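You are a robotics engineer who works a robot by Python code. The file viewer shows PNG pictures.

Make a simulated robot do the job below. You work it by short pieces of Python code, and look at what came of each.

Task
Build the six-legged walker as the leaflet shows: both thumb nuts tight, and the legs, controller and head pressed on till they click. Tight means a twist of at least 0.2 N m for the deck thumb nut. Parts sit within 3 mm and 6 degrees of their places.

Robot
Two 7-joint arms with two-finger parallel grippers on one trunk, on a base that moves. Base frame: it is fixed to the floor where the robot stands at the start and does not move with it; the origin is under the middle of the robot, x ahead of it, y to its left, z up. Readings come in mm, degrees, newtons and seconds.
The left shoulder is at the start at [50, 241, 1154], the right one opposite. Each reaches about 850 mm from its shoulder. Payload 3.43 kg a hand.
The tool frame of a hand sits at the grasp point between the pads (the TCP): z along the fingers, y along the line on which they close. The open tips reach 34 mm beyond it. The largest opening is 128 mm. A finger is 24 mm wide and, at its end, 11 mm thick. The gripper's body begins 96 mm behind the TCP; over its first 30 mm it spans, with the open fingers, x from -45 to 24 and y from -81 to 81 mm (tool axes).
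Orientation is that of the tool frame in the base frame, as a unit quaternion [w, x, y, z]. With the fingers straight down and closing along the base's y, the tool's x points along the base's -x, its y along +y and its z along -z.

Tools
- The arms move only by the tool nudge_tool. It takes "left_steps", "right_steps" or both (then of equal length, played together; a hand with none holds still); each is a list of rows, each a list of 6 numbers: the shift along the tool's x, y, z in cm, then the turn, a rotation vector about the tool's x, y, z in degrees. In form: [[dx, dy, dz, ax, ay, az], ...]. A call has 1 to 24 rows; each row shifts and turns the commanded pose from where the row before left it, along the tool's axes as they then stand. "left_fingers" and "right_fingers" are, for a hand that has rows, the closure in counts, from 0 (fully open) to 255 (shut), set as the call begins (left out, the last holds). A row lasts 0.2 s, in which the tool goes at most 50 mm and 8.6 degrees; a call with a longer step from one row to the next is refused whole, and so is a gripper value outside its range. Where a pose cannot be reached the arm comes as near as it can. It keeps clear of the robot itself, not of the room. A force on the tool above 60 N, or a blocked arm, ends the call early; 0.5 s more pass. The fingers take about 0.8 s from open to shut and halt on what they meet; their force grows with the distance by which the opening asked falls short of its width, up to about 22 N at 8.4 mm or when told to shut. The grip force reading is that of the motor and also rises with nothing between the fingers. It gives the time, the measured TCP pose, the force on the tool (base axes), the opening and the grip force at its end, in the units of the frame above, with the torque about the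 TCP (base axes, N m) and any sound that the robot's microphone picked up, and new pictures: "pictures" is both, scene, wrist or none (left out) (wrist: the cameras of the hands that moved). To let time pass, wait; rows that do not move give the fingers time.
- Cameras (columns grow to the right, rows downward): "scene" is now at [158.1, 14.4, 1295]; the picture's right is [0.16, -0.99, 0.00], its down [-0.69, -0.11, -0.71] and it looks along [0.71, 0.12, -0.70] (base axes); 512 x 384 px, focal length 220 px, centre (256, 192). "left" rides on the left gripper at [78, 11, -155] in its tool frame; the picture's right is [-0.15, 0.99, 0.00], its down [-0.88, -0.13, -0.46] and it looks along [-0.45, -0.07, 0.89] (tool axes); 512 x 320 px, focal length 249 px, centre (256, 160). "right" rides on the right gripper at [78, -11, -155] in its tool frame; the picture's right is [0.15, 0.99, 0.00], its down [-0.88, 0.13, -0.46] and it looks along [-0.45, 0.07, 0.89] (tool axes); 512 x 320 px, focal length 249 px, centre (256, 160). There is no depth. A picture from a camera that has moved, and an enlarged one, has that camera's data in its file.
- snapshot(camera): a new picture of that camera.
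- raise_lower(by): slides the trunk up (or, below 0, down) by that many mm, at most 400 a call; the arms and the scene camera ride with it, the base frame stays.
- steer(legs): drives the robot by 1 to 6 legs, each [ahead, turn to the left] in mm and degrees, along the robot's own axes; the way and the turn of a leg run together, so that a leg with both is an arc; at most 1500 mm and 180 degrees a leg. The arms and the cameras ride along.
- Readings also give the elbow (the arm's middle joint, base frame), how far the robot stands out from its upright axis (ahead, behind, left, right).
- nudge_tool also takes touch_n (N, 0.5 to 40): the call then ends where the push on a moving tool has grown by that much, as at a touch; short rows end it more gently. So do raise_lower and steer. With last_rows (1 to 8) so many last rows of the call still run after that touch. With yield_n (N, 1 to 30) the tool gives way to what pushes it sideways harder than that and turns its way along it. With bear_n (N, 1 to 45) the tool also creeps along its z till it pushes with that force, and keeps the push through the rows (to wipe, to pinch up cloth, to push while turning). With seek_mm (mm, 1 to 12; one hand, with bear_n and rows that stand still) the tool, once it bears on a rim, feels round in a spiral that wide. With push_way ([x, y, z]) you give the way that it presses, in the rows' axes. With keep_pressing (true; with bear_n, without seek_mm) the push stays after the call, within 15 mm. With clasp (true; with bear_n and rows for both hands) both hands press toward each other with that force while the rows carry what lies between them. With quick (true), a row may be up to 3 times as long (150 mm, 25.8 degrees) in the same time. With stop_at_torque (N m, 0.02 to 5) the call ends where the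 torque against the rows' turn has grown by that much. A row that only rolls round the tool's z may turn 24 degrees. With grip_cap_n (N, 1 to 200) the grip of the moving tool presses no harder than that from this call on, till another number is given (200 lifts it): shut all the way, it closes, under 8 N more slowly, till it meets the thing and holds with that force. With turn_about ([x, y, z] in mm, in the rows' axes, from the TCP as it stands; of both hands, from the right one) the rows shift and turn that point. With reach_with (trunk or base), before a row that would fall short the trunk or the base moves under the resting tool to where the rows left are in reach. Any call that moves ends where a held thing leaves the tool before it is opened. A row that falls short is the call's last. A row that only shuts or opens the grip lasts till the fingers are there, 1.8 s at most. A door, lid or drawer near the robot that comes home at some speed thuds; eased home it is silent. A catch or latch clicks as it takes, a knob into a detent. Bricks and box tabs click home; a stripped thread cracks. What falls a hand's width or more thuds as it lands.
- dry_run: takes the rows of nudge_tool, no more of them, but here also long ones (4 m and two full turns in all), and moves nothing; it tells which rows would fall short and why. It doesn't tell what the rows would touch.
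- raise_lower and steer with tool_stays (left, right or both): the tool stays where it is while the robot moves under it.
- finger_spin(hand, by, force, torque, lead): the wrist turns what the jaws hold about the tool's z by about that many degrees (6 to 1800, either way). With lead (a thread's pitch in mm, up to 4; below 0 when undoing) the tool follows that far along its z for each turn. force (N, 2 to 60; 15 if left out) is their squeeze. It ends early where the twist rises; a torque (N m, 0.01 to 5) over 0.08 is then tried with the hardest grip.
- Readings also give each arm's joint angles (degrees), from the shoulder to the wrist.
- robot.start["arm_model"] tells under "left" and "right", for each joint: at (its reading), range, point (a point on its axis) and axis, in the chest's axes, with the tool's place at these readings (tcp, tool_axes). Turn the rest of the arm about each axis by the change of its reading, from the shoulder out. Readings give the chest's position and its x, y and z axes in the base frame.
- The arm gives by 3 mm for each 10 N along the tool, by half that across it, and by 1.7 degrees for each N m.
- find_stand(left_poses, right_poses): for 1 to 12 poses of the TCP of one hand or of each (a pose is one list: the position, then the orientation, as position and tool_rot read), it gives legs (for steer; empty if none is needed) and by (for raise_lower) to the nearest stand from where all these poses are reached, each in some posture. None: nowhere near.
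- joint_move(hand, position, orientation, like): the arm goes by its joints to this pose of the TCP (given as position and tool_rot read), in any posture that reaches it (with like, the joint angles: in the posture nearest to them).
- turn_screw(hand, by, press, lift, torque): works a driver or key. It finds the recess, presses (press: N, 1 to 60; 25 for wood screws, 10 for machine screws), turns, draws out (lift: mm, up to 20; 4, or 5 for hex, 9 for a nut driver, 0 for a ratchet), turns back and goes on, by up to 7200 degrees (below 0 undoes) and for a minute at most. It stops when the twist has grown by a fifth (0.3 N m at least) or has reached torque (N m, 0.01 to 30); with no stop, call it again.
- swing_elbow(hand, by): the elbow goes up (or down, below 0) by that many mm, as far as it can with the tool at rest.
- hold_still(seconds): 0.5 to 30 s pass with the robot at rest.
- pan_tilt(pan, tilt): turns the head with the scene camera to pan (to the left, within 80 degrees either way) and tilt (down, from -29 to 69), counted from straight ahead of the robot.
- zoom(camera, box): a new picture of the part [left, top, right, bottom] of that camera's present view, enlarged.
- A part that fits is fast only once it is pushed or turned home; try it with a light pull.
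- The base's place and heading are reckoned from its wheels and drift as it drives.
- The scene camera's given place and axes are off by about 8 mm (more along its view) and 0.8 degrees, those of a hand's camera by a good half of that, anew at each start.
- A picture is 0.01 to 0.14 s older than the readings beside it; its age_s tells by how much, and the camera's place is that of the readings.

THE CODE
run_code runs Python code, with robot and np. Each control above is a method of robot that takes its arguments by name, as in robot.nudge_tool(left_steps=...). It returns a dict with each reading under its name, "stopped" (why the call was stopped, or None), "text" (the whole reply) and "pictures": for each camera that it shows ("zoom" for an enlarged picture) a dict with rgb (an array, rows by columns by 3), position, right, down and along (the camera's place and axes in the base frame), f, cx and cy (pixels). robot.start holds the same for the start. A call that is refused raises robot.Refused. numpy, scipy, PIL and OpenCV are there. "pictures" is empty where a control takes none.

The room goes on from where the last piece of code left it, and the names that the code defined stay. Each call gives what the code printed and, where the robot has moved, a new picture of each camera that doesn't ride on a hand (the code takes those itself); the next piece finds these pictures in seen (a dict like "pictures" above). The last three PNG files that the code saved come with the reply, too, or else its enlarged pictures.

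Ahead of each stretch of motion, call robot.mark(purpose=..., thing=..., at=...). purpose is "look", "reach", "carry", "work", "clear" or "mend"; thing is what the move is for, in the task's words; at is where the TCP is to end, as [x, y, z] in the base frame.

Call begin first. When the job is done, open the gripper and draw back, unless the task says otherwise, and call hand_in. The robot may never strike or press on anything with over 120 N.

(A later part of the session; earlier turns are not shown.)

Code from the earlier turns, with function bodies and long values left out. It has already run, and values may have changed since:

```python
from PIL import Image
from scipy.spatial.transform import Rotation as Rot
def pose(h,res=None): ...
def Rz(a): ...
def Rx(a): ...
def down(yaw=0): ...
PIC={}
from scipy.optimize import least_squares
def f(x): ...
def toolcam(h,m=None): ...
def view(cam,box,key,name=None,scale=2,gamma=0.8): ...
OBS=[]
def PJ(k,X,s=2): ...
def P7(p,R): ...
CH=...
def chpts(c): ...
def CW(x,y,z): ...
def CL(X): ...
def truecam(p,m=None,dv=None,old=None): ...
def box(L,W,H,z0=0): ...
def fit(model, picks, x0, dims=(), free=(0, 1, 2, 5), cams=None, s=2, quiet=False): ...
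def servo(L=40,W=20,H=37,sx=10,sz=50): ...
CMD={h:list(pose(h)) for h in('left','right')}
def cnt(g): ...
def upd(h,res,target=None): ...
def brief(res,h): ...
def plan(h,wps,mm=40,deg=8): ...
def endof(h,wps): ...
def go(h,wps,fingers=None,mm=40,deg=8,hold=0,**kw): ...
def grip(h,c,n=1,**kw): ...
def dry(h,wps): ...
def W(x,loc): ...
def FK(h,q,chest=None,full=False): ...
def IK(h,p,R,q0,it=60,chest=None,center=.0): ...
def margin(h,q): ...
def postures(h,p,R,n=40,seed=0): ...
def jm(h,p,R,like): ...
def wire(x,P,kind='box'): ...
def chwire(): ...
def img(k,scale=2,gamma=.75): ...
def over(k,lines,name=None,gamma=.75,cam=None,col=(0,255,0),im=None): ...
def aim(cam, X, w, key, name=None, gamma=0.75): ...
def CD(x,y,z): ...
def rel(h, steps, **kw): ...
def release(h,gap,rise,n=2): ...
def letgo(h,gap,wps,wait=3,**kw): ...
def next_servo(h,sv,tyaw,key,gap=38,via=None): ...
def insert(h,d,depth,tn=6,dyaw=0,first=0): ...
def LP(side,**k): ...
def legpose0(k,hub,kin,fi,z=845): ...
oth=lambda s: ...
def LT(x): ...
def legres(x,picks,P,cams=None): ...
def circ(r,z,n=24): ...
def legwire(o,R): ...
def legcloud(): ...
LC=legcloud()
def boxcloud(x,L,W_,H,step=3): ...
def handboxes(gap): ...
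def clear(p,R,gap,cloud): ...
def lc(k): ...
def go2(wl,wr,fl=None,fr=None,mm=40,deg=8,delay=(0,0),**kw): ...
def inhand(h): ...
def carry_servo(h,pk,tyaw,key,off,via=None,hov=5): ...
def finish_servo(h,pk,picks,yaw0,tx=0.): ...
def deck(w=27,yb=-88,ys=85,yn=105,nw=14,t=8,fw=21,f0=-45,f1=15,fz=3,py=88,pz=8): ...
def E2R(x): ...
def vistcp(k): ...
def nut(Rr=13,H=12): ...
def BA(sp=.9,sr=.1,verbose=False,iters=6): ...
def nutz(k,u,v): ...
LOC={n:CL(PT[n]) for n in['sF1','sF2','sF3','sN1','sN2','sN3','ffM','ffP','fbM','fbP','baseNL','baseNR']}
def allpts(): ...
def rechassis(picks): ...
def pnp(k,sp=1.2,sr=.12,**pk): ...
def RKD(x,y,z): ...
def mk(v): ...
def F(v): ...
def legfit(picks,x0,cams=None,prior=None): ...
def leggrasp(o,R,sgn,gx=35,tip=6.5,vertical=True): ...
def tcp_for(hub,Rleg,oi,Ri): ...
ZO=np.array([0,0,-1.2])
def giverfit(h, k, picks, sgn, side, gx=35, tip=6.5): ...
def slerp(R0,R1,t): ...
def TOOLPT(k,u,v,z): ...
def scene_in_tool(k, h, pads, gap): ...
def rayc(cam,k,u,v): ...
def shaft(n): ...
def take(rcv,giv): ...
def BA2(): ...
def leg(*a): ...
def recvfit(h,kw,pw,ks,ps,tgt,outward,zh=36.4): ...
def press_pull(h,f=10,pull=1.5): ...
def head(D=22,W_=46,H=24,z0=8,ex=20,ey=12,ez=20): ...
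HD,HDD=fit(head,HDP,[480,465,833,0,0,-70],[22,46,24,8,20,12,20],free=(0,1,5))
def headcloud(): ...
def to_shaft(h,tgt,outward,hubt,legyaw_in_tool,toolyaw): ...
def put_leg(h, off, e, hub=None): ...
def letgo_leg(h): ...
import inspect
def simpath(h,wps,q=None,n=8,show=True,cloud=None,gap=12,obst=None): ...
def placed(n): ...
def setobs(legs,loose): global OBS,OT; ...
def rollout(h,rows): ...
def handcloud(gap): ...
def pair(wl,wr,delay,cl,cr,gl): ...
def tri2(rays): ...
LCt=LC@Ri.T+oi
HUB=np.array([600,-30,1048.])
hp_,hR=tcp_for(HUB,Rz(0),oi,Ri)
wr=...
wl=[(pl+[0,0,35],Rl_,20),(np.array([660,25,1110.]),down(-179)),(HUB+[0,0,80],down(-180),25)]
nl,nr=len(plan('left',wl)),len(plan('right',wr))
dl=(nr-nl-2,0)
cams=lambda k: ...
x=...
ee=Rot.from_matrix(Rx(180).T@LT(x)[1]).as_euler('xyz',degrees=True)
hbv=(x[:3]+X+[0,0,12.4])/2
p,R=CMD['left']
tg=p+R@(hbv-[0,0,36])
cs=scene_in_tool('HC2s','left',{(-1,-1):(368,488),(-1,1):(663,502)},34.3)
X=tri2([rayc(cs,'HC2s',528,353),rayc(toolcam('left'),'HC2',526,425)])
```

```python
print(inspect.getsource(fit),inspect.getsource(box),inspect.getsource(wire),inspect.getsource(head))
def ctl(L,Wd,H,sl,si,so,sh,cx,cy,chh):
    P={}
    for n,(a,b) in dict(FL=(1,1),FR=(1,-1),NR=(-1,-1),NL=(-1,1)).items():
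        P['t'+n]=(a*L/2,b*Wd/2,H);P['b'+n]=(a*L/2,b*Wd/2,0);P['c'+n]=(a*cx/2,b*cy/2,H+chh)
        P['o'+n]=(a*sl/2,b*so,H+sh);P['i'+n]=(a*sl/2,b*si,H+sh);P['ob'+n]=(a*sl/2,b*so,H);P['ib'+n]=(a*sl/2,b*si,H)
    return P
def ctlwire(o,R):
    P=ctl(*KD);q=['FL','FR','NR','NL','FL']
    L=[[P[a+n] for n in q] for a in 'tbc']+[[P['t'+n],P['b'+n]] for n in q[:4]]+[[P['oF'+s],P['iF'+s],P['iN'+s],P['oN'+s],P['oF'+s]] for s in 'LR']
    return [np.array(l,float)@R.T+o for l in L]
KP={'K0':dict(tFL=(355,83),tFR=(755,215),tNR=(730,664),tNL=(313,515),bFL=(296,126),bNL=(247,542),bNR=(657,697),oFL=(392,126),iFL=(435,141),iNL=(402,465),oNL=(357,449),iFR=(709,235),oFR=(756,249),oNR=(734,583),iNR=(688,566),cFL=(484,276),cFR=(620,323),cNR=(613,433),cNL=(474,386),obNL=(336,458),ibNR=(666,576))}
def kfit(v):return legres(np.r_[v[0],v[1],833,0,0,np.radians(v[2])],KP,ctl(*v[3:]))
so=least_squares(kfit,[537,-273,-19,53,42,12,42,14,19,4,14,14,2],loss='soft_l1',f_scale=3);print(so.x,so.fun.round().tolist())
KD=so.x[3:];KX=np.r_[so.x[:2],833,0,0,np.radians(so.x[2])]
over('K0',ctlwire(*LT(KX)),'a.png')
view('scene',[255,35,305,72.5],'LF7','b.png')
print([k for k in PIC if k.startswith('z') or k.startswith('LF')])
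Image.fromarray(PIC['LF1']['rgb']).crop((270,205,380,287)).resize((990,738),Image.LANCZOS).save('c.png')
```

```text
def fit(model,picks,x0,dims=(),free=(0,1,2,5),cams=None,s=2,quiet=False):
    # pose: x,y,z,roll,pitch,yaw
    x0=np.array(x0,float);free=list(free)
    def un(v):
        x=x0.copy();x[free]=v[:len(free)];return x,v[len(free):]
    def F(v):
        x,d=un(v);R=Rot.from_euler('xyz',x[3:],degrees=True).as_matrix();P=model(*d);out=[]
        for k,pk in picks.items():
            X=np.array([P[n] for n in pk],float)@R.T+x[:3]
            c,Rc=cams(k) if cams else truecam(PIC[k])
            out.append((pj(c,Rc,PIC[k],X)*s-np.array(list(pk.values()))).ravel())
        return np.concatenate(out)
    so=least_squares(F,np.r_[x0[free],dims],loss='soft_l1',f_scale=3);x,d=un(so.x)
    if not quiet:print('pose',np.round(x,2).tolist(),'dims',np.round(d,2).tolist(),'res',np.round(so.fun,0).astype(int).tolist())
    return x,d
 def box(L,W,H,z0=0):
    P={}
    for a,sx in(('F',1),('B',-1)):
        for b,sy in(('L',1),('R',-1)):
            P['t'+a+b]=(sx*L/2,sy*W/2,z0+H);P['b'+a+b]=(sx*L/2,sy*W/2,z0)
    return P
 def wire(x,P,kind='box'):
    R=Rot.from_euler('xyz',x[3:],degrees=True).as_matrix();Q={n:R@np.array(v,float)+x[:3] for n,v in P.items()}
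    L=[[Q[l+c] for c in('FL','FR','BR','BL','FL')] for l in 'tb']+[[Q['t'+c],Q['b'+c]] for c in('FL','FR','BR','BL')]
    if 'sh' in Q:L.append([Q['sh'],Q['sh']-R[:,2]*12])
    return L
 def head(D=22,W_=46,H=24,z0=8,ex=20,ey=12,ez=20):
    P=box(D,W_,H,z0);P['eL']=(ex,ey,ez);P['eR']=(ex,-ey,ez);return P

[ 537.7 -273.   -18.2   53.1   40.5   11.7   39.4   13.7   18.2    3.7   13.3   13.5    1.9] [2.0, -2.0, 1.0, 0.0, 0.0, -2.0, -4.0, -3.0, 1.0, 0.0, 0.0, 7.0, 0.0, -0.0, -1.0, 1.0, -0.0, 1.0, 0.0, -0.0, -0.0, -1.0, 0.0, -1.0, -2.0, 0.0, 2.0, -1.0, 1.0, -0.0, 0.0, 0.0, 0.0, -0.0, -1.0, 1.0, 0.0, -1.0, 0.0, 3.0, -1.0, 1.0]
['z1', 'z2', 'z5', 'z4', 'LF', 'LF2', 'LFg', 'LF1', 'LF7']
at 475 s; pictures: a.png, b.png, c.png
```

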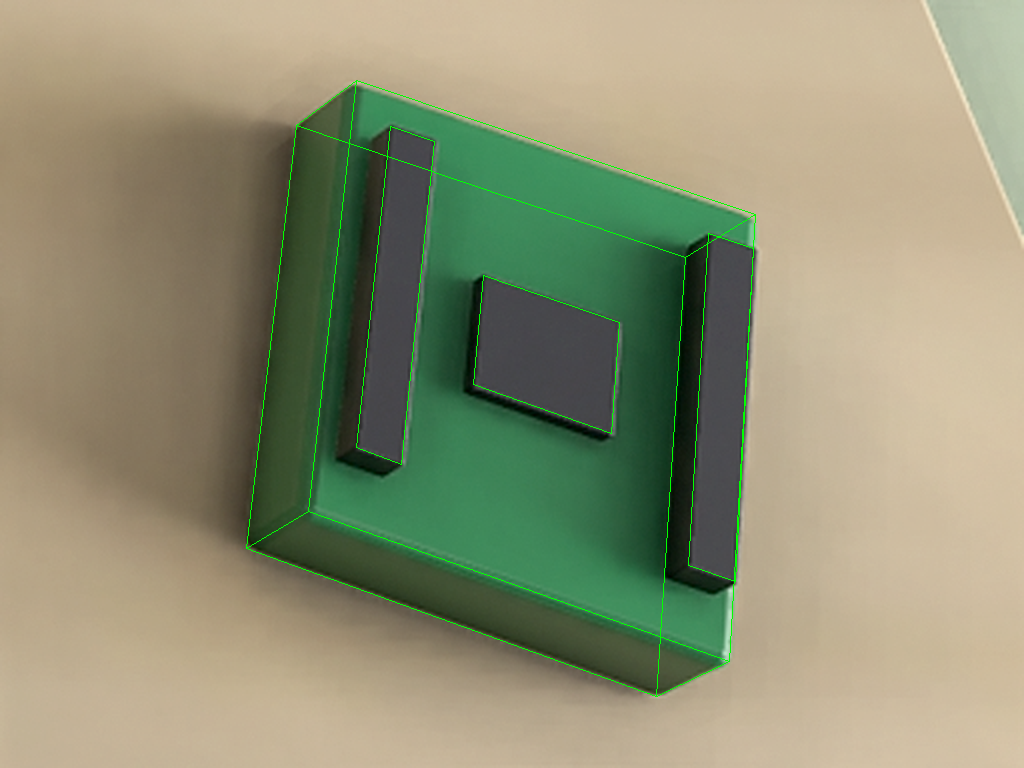

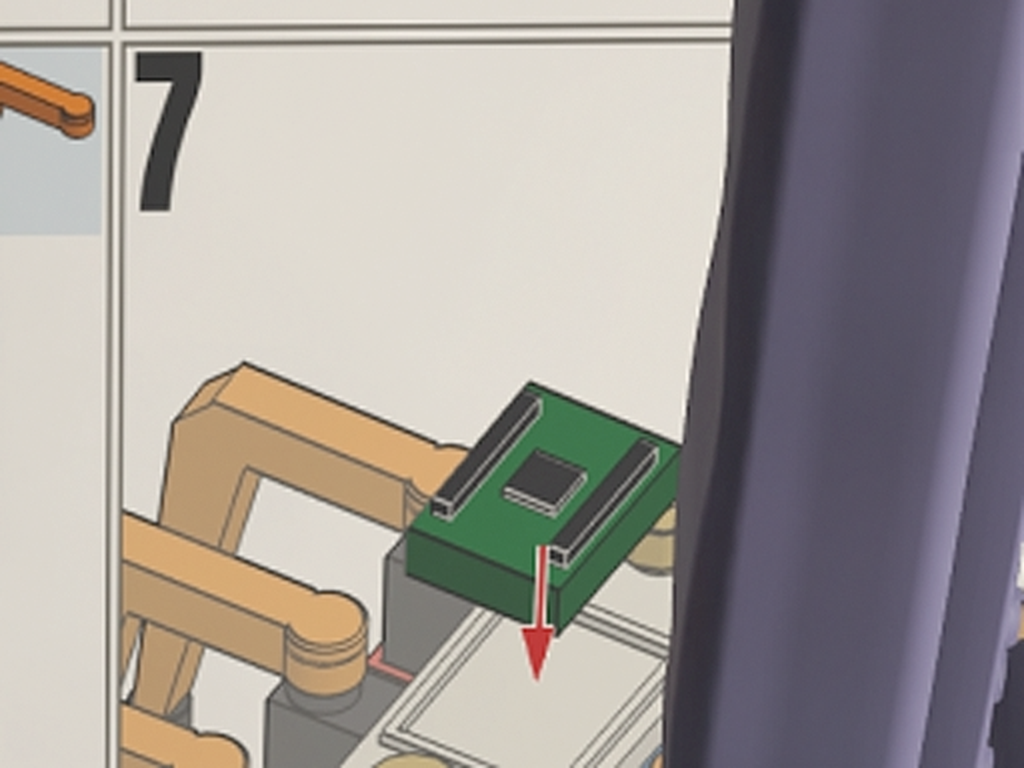

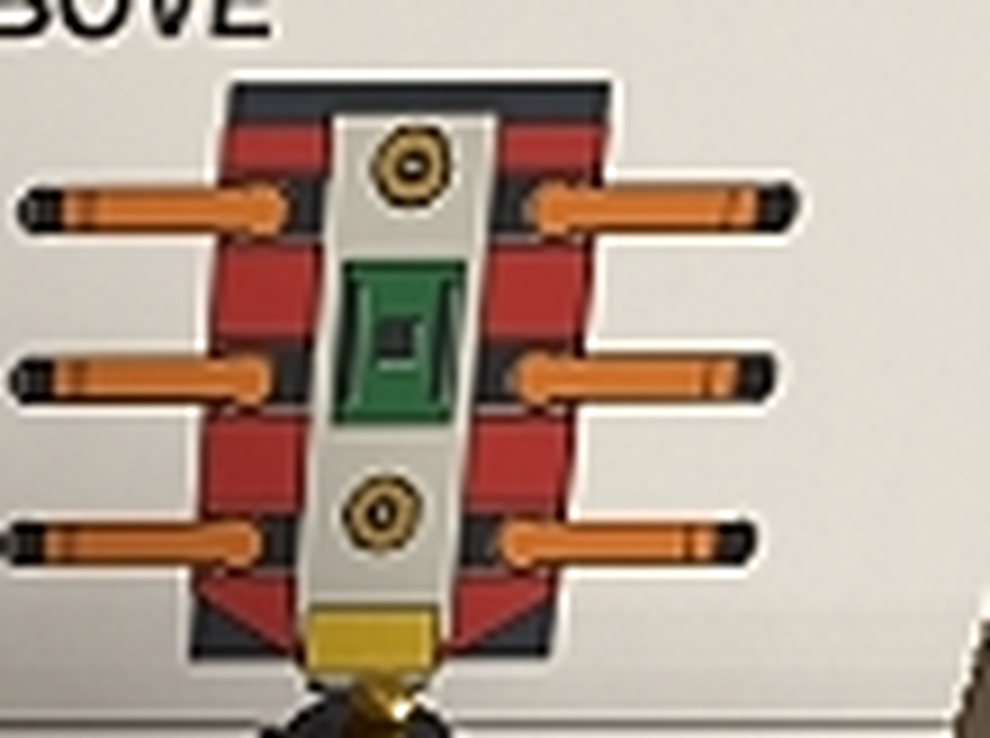

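```python
cs=scene_in_tool('HC3s','left',{(-1,-1):(445,499),(-1,1):(600,507)},19.4)
x=legfit({'HC3':dict(hc=(526,577),ko1L=(416,178),ko1R=(514,163),ko2L=(408,90),ko2R=(503,73)),'HC3s':dict(hc=(535,377))},np.r_[0.3,0,35.3,Rot.from_matrix(Rx(180)).as_rotvec()],cams=lambda k:cs if k=='HC3s' else toolcam('left'),prior=(np.array([2,2,1.]),np.array([.5,1,5.])))
oi,Ri=LT(x);ee=Rot.from_matrix(Rx(180).T@Ri).as_euler('xyz',degrees=True);print(ee)
tR=down(CH['yaw']-180-ee[2]);tp=shaft('F1')+[0,0,9]-tR@oi+ZO;print(tp,tR@Ri[:,0])
Kg=KX[:3]+[0,0,5+34];KR=down(np.degrees(KX[5]));hov=Kg+[0,0,50]
pr,Rr=CMD['right'];pl,Rl_=CMD['left']
wr=[(pr+[0,-35,0],Rr,20),(np.array([590,-200,1035.]),Rx(45)@down(-8)),(hov+[5,0,55],KR),(hov,KR,25)]
wl=[(pl+[0,28,0],Rl_,15),(tp+[-30,-10,105],tR),(tp+[0,0,72],tR),(tp,tR,20)]
setobs(['N3','N2','N1','F3','F2'],'');LCt=LC@Ri.T+oi
q=simpath('right',wr,obst=OBS,gap=54);simpath('left',wl,cloud=LCt,obst=OBS,gap=19);dry('right',wr+[(Kg,KR)]);dry('left',wl)
pair(wl,wr,(0,0),LCt,None,19)
```

```text
scene shift [ 0.7 -0.7 -0.3] [4.0, -0.0, -4.0, -0.0]
leg [ 0.6  0.1 35.6] [[1.0, 0.01, -0.0], [0.01, -1.0, 0.001], [-0.0, -0.001, -1.0]] [0, 0, 0, 0, 0, 0, -1, -1, 0, 1, 0, 0, 0, 0, 1, 0, 0, 0]
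[-0.  -0.  -0.5]
[719.6  65.2 975.3] [1.  0.1 0. ]
right [23.0, 25.0, -4.0, 105.0, -66.0, 80.0, -146.0] err 0.0 elbow [377.0, -372.0, 902.0] margin 26 hand clr 59.5 load clr 1000000000.0
right [49.0, 66.0, -31.0, 114.0, -62.0, 84.0, -128.0] err 0.0 elbow [363.0, -521.0, 1079.0] margin 30 hand clr 69.0 load clr 1000000000.0
right [100.0, 69.0, -89.0, 129.0, -80.0, 96.0, -101.0] err 0.0 elbow [379.0, -523.0, 1178.0] margin 15 hand clr 76.8 load clr 1000000000.0
right [93.0, 70.0, -93.0, 131.0, -89.0, 90.0, -101.0] err 0.0 elbow [375.0, -526.0, 1160.0] margin 13 hand clr 77.9 load clr 1000000000.0
left [116.0, 12.0, -91.0, 91.0, 115.0, -95.0, -100.0] err 0.0 elbow [527.0, 287.0, 1288.0] margin 20 hand clr 113.3 load clr 21.1
left [113.0, 16.0, -94.0, 77.0, 111.0, -98.0, -114.0] err 0.0 elbow [532.0, 307.0, 1270.0] margin 17 hand clr 104.4 load clr 20.0
left [108.0, 15.0, -94.0, 72.0, 106.0, -96.0, -118.0] err 0.0 elbow [541.0, 304.0, 1246.0] margin 19 hand clr 72.6 load clr 37.2
left [100.0, 17.0, -94.0, 76.0, 99.0, -91.0, -116.0] err 0.0 elbow [549.0, 313.0, 1204.0] margin 24 hand clr 13.2 load clr 16.6
every row is in reach
every row is in reach
17 rows; hand-hand [10, 35, 68, 104, 146, 158, 176, 187, 194, 194, 194, 194, 196, 195, 195, 196, 196]
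at 475 s; pictures: scene
```

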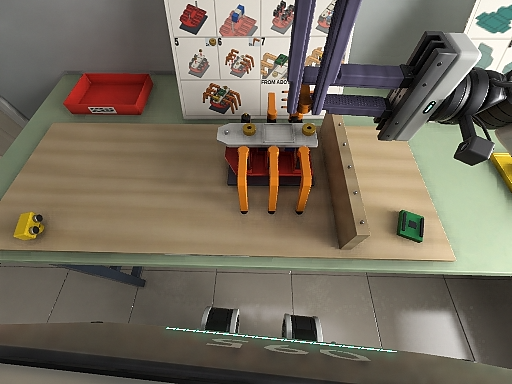

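```python
robot.mark(purpose='carry',thing='leg',at=tp.tolist())
res=go2(wl,wr,fr=cnt(54))
view('left',[96,20,416,220],'F1lw','a.png')
aim('scene',CW(25,10,40),110,'F1ls','b.png')
view('right',[176,70,336,170],'K1r','c.png')
```

```text
err [-0.2 -1.5 -1.6] [-0.23, 0.11, -0.15]
left t 478.7 p [719.4  63.7 973.7] yaw -175.4 z [-0.002, -0.004, -1.0] F [0.6, -0.5, -0.6] T [-0.05, 0.02, 0.05] gap 19.4 gf 21.9  
   q [99.8, 17.1, -94.1, 76.7, 99.8, -90.9, -116.2] cz 1151.6 ["left joints allow a turn about the tool's z of: [50.0, -310.0]", "right joints allow a turn about the tool's z of: [270.0, -70.0]"]
   err [-0.7 -0.3  1.9] [0.24, 0.08, -0.19]
right t 478.7 p [ 537.  -273.3  923.9] yaw -18.4 z [-0.001, 0.004, -1.0] F [-0.1, 0.0, 0.7] T [-0.04, 0.04, -0.02] gap 53.7 gf 0.0  
   q [65.9, 68.0, -61.5, 131.4, -92.5, 100.3, -100.5] cz 1151.6 ["left joints allow a turn about the tool's z of: [50.0, -310.0]", "right joints allow a turn about the tool's z of: [270.0, -70.0]"]
at 479 s; pictures: scene, a.png, b.png, c.png
```

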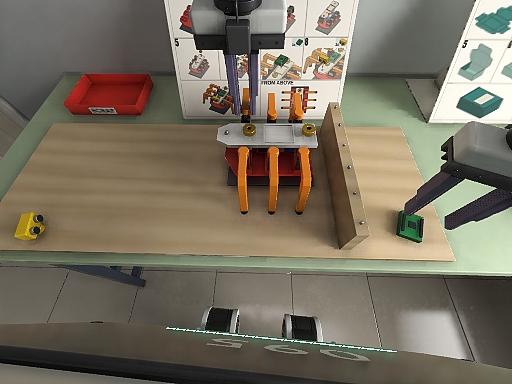

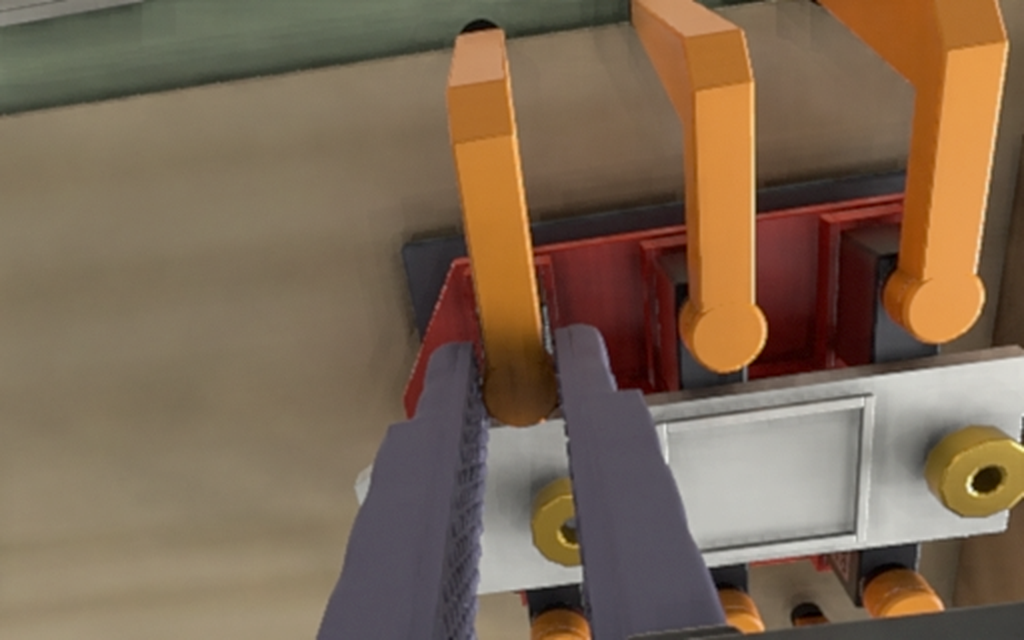

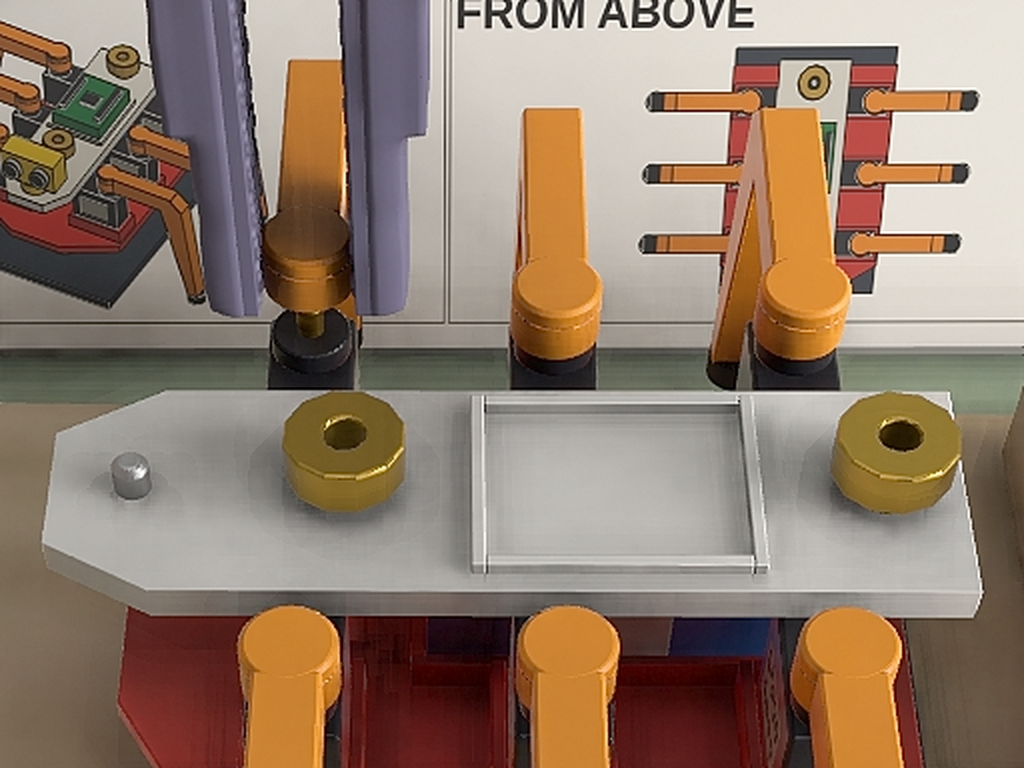

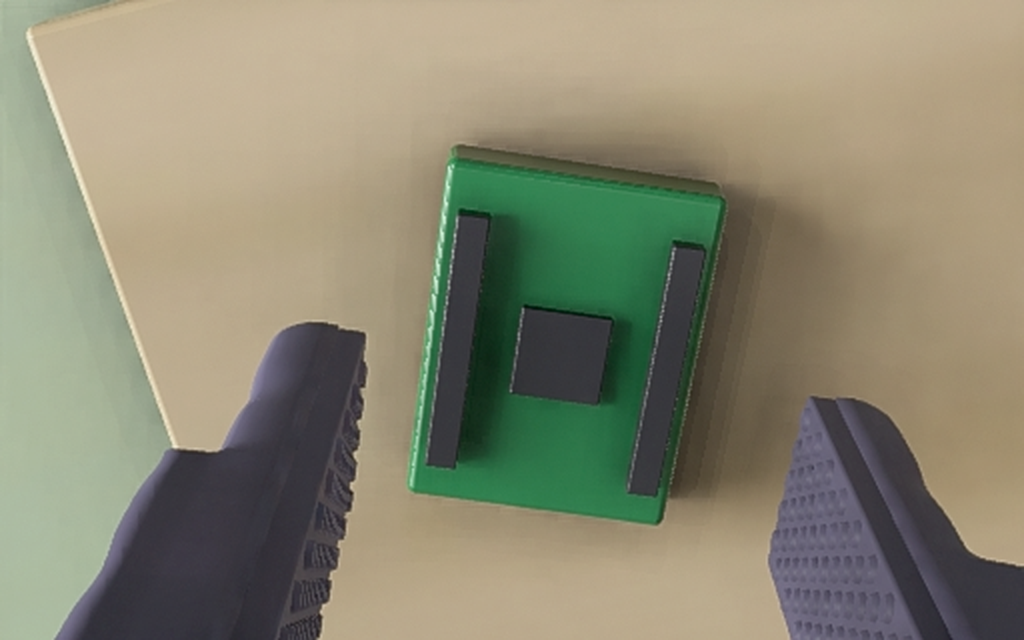

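```python
LOC['hF2']=np.array(LOC['sF2'])+[0,0,5.1]
pnp('F1lw',n2=(988,481),fbP=(873,394),fbM=(867,547),hF3=(945,307),hF2=(727,337),pFL=(453,260))
pnp('F1ls',n1=(346,432),n2=(901,434),hp=(131,464),ffP=(472,394),ffM=(472,565),fbP=(753,395),fbM=(769,566),hN1=(289,643),hN2=(568,643),hN3=(851,644),hF3=(807,287),hF2=(557,287))
off,e=recvfit('left','F1lw',dict(ko1L=(453,143),ko1R=(513,134),ko2L=(448,87),ko2R=(506,78),hc=(522,395)),'F1ls',dict(hc=(305,237),ko1L=(288,60)),'F1',0,zh=35.6)
o=CW(*(LOC['sF1']+off));Rl=Rz(CH['yaw'])@Rot.from_euler('xyz',e,degrees=True).as_matrix()
sh=[circ(2.7,z)+shaft(n) for z in(0,-7) for n in('F1',)]+legwire(shaft('F2')-[0,0,7.2],Rz(CH['yaw']))
over('F1ls',legwire(o,Rl)+sh,'a.png');over('F1lw',legwire(o,Rl)+sh,'b.png')
print('kinematic',CL(pose('left')[0]+pose('left')[1]@oi-ZO)-LOC['sF1'])
KP['K1r']=dict(tNR=(448,157),tNL=(727,199),tFL=(662,526),tFR=(406,491),oNR=(459,213),iNR=(490,217),iFR=(455,468),oFR=(426,465),iNL=(673,246),oNL=(704,250),oFL=(657,496),iFL=(628,493),cNR=(523,308),cNL=(613,320),cFL=(599,405),cFR=(510,394))
def kfit(v):return legres(np.r_[v[0],v[1],v[-1],0,0,np.radians(v[2])],KP,ctl(*v[3:-1]))
so=least_squares(kfit,np.r_[KX[:2],-18.2,KD,833],loss='soft_l1',f_scale=3);print(so.x,so.fun.round().tolist())
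KD=so.x[3:-1];KX=np.r_[so.x[:2],so.x[-1],0,0,np.radians(so.x[2])];over('K1r',ctlwire(*LT(KX)),'c.png')
```

```text
F1lw dv [-0.32, 0.41, -1.33, 0.05, -0.01, 0.02] res [-1, 0, 2, 2, -2, -5, 0, 0, 0, -1, 0, 4]
F1ls dv [-0.8, 0.15, 0.52, 0.04, 0.02, -0.04] res [-1, 2, -1, 1, 0, -4, 0, 1, -1, 3, 0, 1, 1, 2, -1, -1, 1, 0, 1, -2, 1, -1, 1, -2]
leg [717.7  64.4 939.1] [[0.998, 0.062, 0.002], [-0.062, 0.998, -0.002], [-0.002, 0.002, 1.0]] [-2, 0, 1, 0, -2, 0, 1, 0, -3, 0, 2, 1, 3, 0, 1, 0, 4, 0, 0, 0]
hub-shaft [-2.58, -0.57, 7.17] roll pitch yaw [-0.1 -0.1 -0.6] hub in tool [ 0.8 -0.5 33.7]
kinematic [-0.4 -1.6  7.4]
[ 538.4 -273.6  -18.2   53.    40.7   11.8   39.5   13.7   18.2    3.7   13.3   13.6    2.   832.2] [1.0, -3.0, 1.0, -1.0, 1.0, -5.0, -5.0, -6.0, 0.0, -1.0, -1.0, 4.0, 0.0, -3.0, -1.0, -2.0, -0.0, -2.0, 0.0, -3.0, -0.0, -3.0, -0.0, -4.0, -2.0, -2.0, 1.0, -3.0, 0.0, -3.0, -0.0, -2.0, 1.0, -2.0, -0.0, -2.0, -0.0, -3.0, 0.0, 1.0, -1.0, -1.0, 1.0, -7.0, -2.0, -8.0, -3.0, -8.0, 2.0, -7.0, -2.0, -8.0, -3.0, -8.0, -2.0, -8.0, -1.0, -9.0, 1.0, -10.0, -0.0, -10.0, -2.0, -9.0, -1.0, -9.0, -1.0, -9.0, -2.0, -8.0, -2.0, -10.0, -1.0, -11.0]
at 479 s; pictures: a.png, b.png, c.png
```

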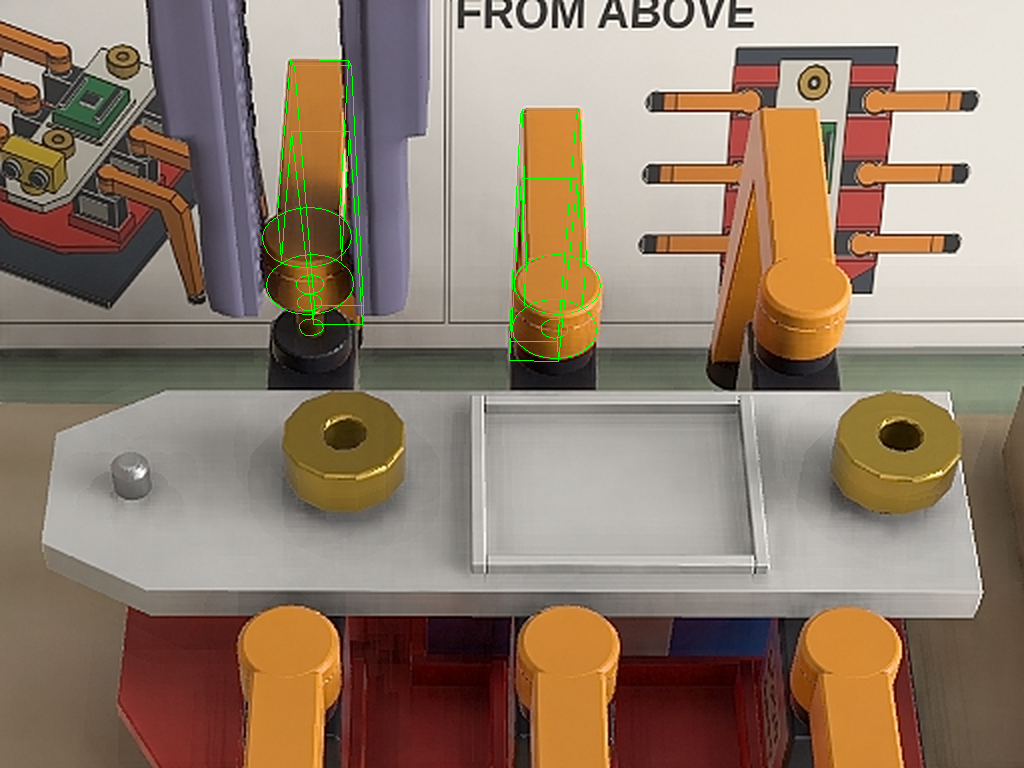

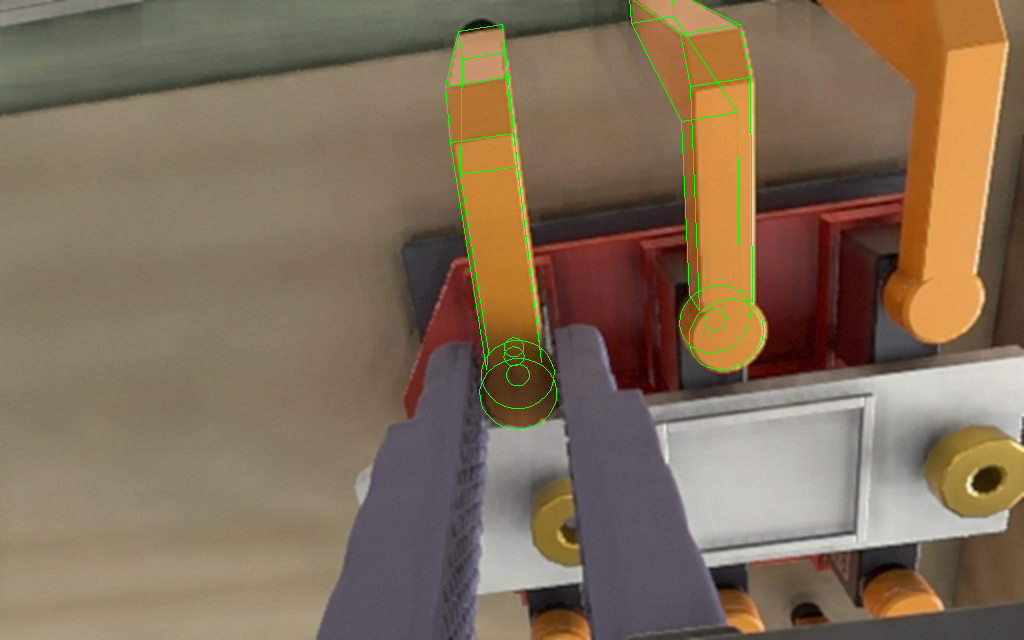

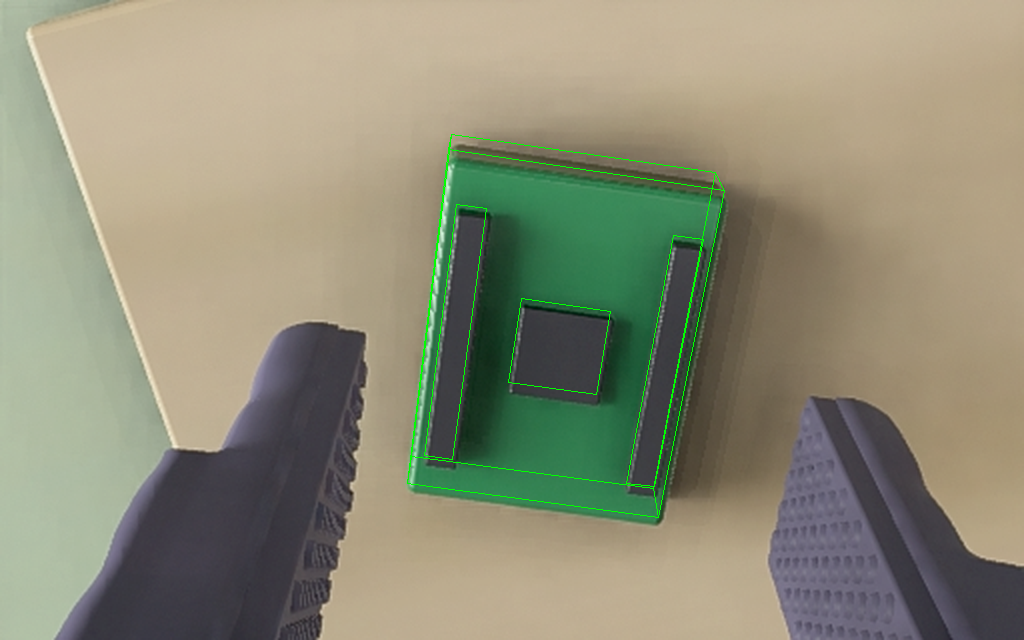

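```python
off=np.array([-2.3,-.45,7.3])
res=put_leg('left',off,e)
aim('scene',CW(25,10,40),110,'F1ls2')
over('F1ls2',legwire(shaft('F1')-[0,0,7.2],Rz(CH['yaw']))+legwire(shaft('F2')-[0,0,7.2],Rz(CH['yaw'])),'a.png')
aim('scene',HD+[0,0,20] if len(HD)==3 else np.array(HD[:3])+[0,0,20],56,'HD5','b.png')
print(HD,HDD)
```

```text
left t 480.4 p [720.1  64.3 960.5] yaw -175.0 z [-0.004, -0.006, -1.0] F [-0.8, 1.5, -0.3] T [-0.04, -0.06, 0.0] gap 19.4 gf 21.6 STOP stopped in row 5 (left hand): the force on the tool changed by as much as was asked; the commanded pose now lies on the row's line, as far along as the tool got
   q [98.3, 17.2, -94.5, 76.8, 98.5, -89.7, -115.8] cz 1151.6 ["left joints allow a turn about the tool's z of: [50.0, -290.0]", 'heard: snap', "stopped in row 5 (left hand): the force on the tool changed by as much as was asked; the commanded pose now lies on the row's line, as far along as the tool got"]
moved [  0.5  -0.5 -14.3] local [50.8 53.8 67.6]
[471.4 459.3 833.    0.    0.  -72.5] [19.2 46.3 22.5  8.2 17.  12.5 19.8]
at 480 s; pictures: scene, a.png, b.png
```

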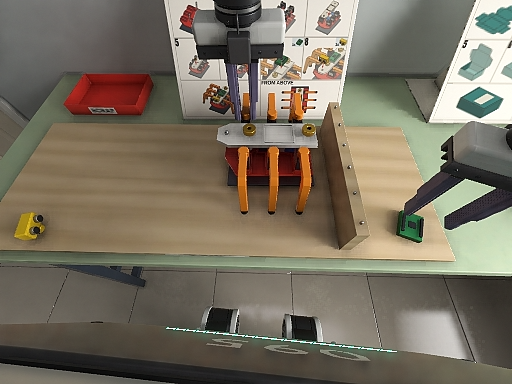

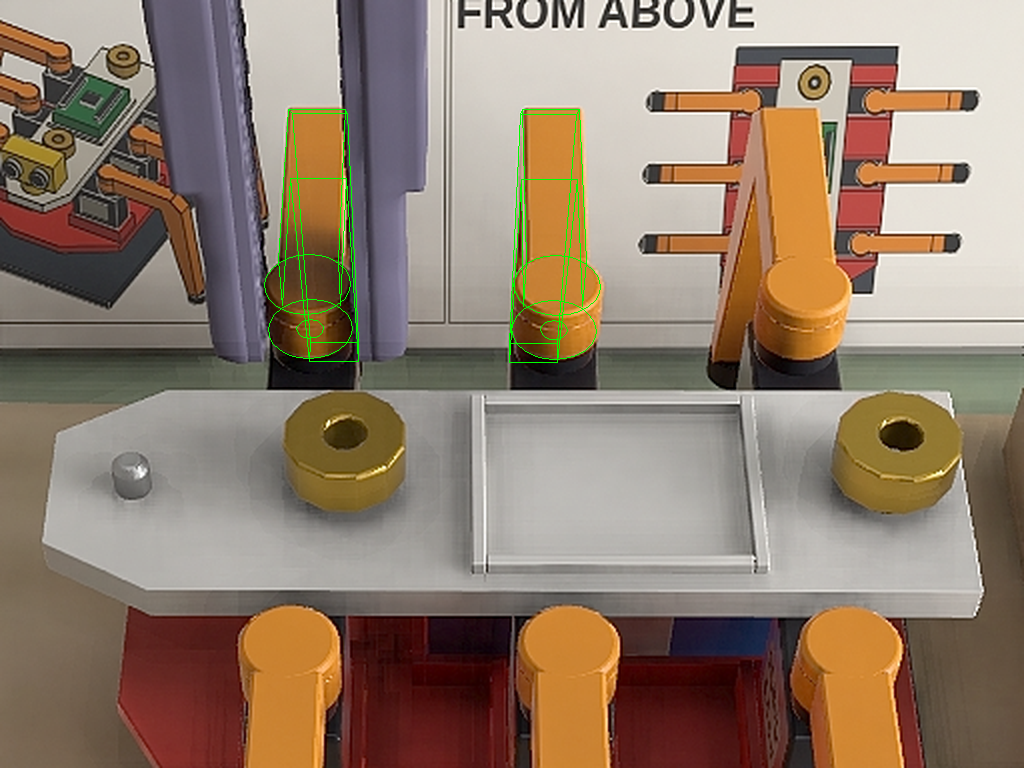

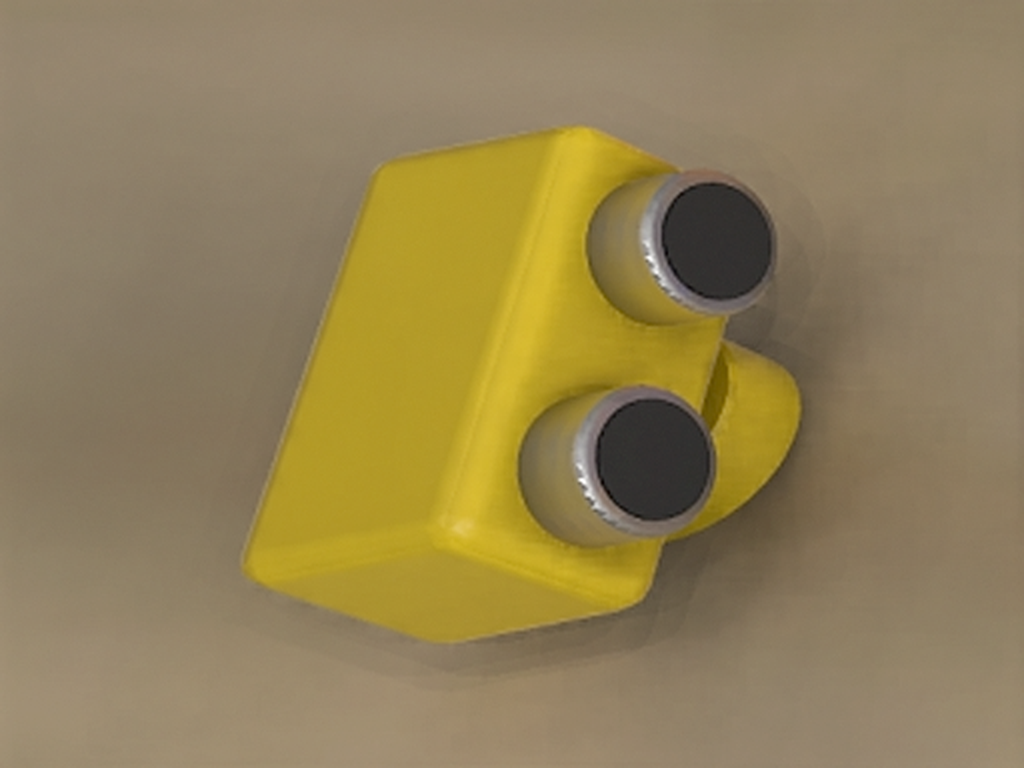

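```python
so=least_squares(lambda v:legres(np.r_[v[0],v[1],832.5,0,0,np.radians(v[2])],{'K1r':KP['K1r']},ctl(*KD)),[538,-273,-18.2],loss='soft_l1',f_scale=3);print(so.x,so.fun.round().tolist())
KX2=np.r_[so.x[:2],832.5,0,0,np.radians(so.x[2])]
HP={'HD5':dict(tFL=(570,122),tBL=(374,167),tBR=(238,578),tFR=(445,540),bFR=(643,602),bBR=(442,648),eL=(718,240),eR=(653,460))}
hx,hd=fit(head,HP,HD,HDD);hx2,_=fit(lambda:head(*HDD),HP,HD)
Rh=Rz(hx2[5]);over('HD5',wire(hx2,head(*HDD))+[circ(9.5,z)+hx2[:3] for z in(0,6)],'a.png')
Hg=hx2[:3]+[0,0,13+34];HR_=down(hx2[5]);hovH=Hg+[0,0,50]
pl,Rl_=CMD['left']
wl=[(pl+[0,0,32],Rl_,16),(np.array([640,220,1000.]),down(-140)),(hovH+[15,-25,45],down(-80)),(hovH,HR_,25)]
pg=CW(*LOC['hp']);tR=down(CH['yaw']+90)
back=[(Hg,HR_),(Hg+[10,-15,80],down(-60)),(np.array([590,260,1010.]),down(20)),(pg+[0,8,90],tR),(pg+[0,0,39],tR)]
setobs(['N3','N2','N1','F3','F2','F1'],'')
simpath('left',wl+back,obst=OBS,gap=58);dry('left',wl+back)
```

```text
[ 539.6 -273.6  -18.2] [2.0, 2.0, -1.0, 1.0, -2.0, 0.0, 3.0, 1.0, -1.0, 1.0, -1.0, 1.0, -1.0, 0.0, 0.0, -1.0, 2.0, -1.0, 1.0, -1.0, -1.0, -1.0, 0.0, -1.0, 0.0, 0.0, -1.0, 1.0, -1.0, -2.0, 0.0, -3.0]
pose [471.17, 459.34, 834.86, 0.0, 0.0, -72.05] dims [19.17, 46.12, 22.2, 7.39, 17.48, 12.67, 18.61] res [1, 3, -1, -3, -1, 1, 1, -4, -2, 4, 1, -1, -2, 0, 2, 0]
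pose [471.07, 458.66, 834.41, 0.0, 0.0, -72.12] dims [] res [2, 2, 0, -5, -1, 1, 1, -3, 1, 6, 3, 0, -7, 0, -4, -1]
left [101.0, 17.0, -94.0, 75.0, 101.0, -92.0, -116.0] err 0.0 elbow [548.0, 311.0, 1213.0] margin 23 hand clr 3.6 load clr 1000000000.0
left [107.0, 49.0, -97.0, 106.0, 103.0, -93.0, -83.0] err 0.0 elbow [461.0, 461.0, 1217.0] margin 22 hand clr 17.5 load clr 1000000000.0
left [79.0, 101.0, -68.0, 127.0, 98.0, -98.0, -53.0] err 0.0 elbow [212.0, 549.0, 1169.0] margin 17 hand clr 97.5 load clr 1000000000.0
left [39.0, 114.0, -49.0, 127.0, 101.0, -73.0, -54.0] err 0.0 elbow [191.0, 530.0, 1250.0] margin 17 hand clr 325.9 load clr 1000000000.0
left [34.0, 111.0, -54.0, 126.0, 94.0, -66.0, -51.0] err 0.0 elbow [208.0, 537.0, 1239.0] margin 18 hand clr 336.1 load clr 1000000000.0
left [34.0, 114.0, -38.0, 127.0, 105.0, -77.0, -39.0] err 0.0 elbow [199.0, 529.0, 1258.0] margin 17 hand clr 336.5 load clr 1000000000.0
left [-36.0, 130.0, 42.0, 117.0, 118.0, -75.0, 69.0] err 0.0 elbow [386.0, 470.0, 1315.0] margin 17 hand clr 118.0 load clr 1000000000.0
left [-58.0, 147.0, 66.0, 94.0, 119.0, -80.0, 154.0] err 86.5 elbow [483.0, 395.0, 1292.0] margin 0 hand clr 45.6 load clr 1000000000.0
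left [-63.0, 147.0, 64.0, 96.0, 114.0, -75.0, 157.0] err 98.5 elbow [494.0, 395.0, 1270.0] margin 0 hand clr 3.8 load clr 1000000000.0
every row is in reach
at 480 s; pictures: scene, a.png
```

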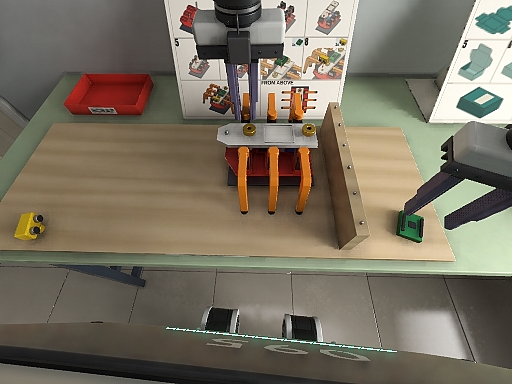

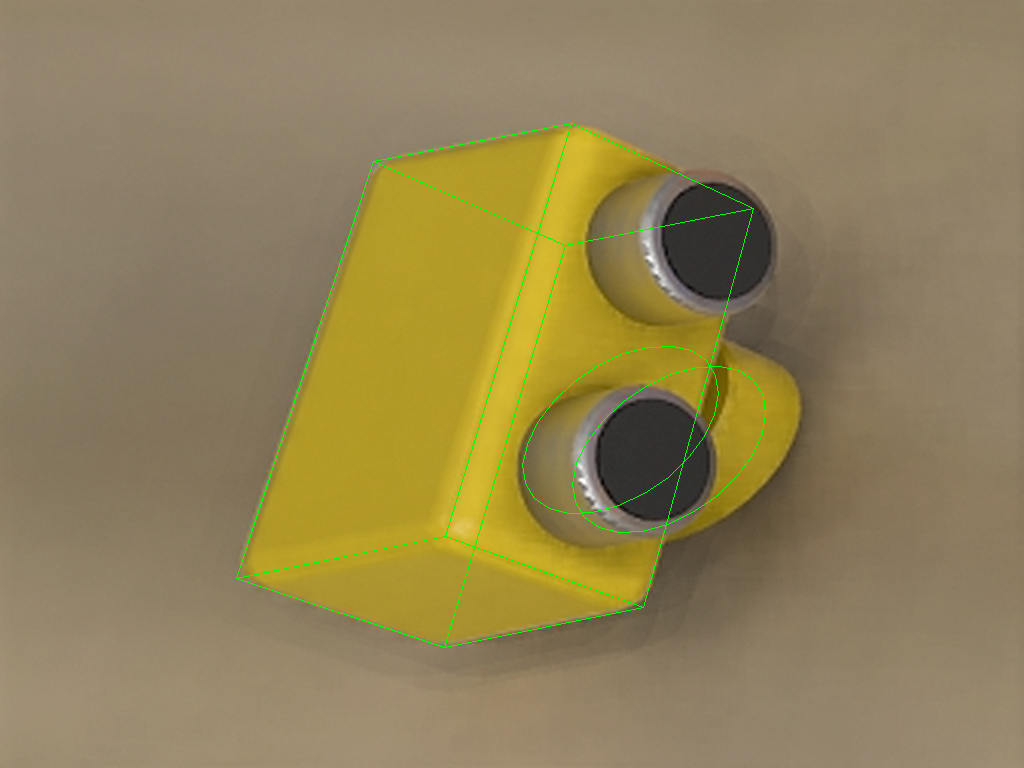

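```python
Hg=np.array([471.2,459.3,833+13+34]);HR_=down(-72.2);hovH=Hg+[0,0,50]
letgo_leg('left')
pl,Rl_=CMD['left']
Kg=np.array([539.3,-273.6,832.5+5+34])+ZO;KR=down(-18.2)
wl=[(pl+[0,0,34],Rl_,17),(np.array([640,220,1005.]),down(-140)),(hovH+[15,-25,40],down(-80)),(hovH,HR_,25)]
robot.mark(purpose='clear',thing='leg',at=wl[0][0].tolist())
wr=[(Kg+[0,0,20],KR,12),(Kg,KR,7)]
rows=plan('left',wl);print(len(rows),robot.dry_run(left_steps=rows)['text'])
# fingers widen only once they are above the legs
robot.mark(purpose='reach',thing='controller',at=Kg.tolist())
res=go2(wl[:1],[(Kg+[0,0,30],KR,12)])
robot.mark(purpose='reach',thing='head',at=hovH.tolist())
res=go2(wl[1:],[(Kg,KR,7)],fl=cnt(60))
view('right',[166,90,346,202.5],'K2r','a.png')
aim('scene',Kg-[0,0,30],64,'K2s','b.png')
view('left',[176,70,336,170],'HD6l','c.png')
```

```text
left t 481.1 p [719.9  63.3 961.3] yaw -175.0 z [-0.006, -0.008, -1.0] F [0.5, 0.2, 0.5] T [0.0, 0.0, -0.01] gap 34.1 gf 0.1  
   q [98.3, 17.1, -94.5, 76.7, 98.5, -89.6, -115.8] cz 1151.6 ["left joints allow a turn about the tool's z of: [50.0, -290.0]"]
17 every row is in reach
   err [0.2 0.8 0. ] [0.01, -0.11, 0.0]
left t 481.8 p [720.1  64.1 995.3] yaw -175.0 z [-0.004, -0.008, -1.0] F [-1.0, 0.2, 0.5] T [0.01, -0.03, 0.03] gap 34.1 gf 0.2  
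   q [101.0, 16.7, -92.2, 75.1, 100.2, -93.4, -116.4] cz 1151.6 ["left joints allow a turn about the tool's z of: [50.0, -310.0]", "right joints allow a turn about the tool's z of: [270.0, -70.0]"]
   err [ 0.7 -0.8  0.5] [0.24, 0.08, -0.1]
right t 481.8 p [ 540.  -274.4  900.8] yaw -18.3 z [-0.001, 0.004, -1.0] F [0.6, 0.3, 0.0] T [-0.03, 0.02, 0.01] gap 53.7 gf 0.2  
   q [63.1, 68.0, -63.2, 130.8, -96.2, 97.5, -101.5] cz 1151.6 ["left joints allow a turn about the tool's z of: [50.0, -310.0]", "right joints allow a turn about the tool's z of: [270.0, -70.0]"]
   err [0.4 0.3 0.2] [0.32, 0.05, 0.18]
left t 485.3 p [471.6 459.6 930.2] yaw -72.0 z [-0.001, 0.006, -1.0] F [0.3, -0.2, 0.9] T [0.0, 0.02, 0.02] gap 60.3 gf 0.0  
   q [105.3, 106.5, -99.0, 126.8, 89.6, -97.3, -51.4] cz 1150.1 ["left joints allow a turn about the tool's z of: [120.0, -220.0]", "right joints allow a turn about the tool's z of: [270.0, -70.0]"]
   err [1.2 0.5 0.2] [0.24, 0.08, -0.22]
right t 485.3 p [ 540.5 -273.1  870.5] yaw -18.4 z [-0.001, 0.004, -1.0] F [0.7, -0.5, -0.4] T [0.04, 0.0, 0.01] gap 53.7 gf 0.1  
   q [59.6, 67.9, -65.5, 130.3, -100.8, 94.0, -102.0] cz 1150.1 ["left joints allow a turn about the tool's z of: [120.0, -220.0]", "right joints allow a turn about the tool's z of: [270.0, -70.0]"]
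at 485 s; pictures: scene, a.png, b.png, c.png
```

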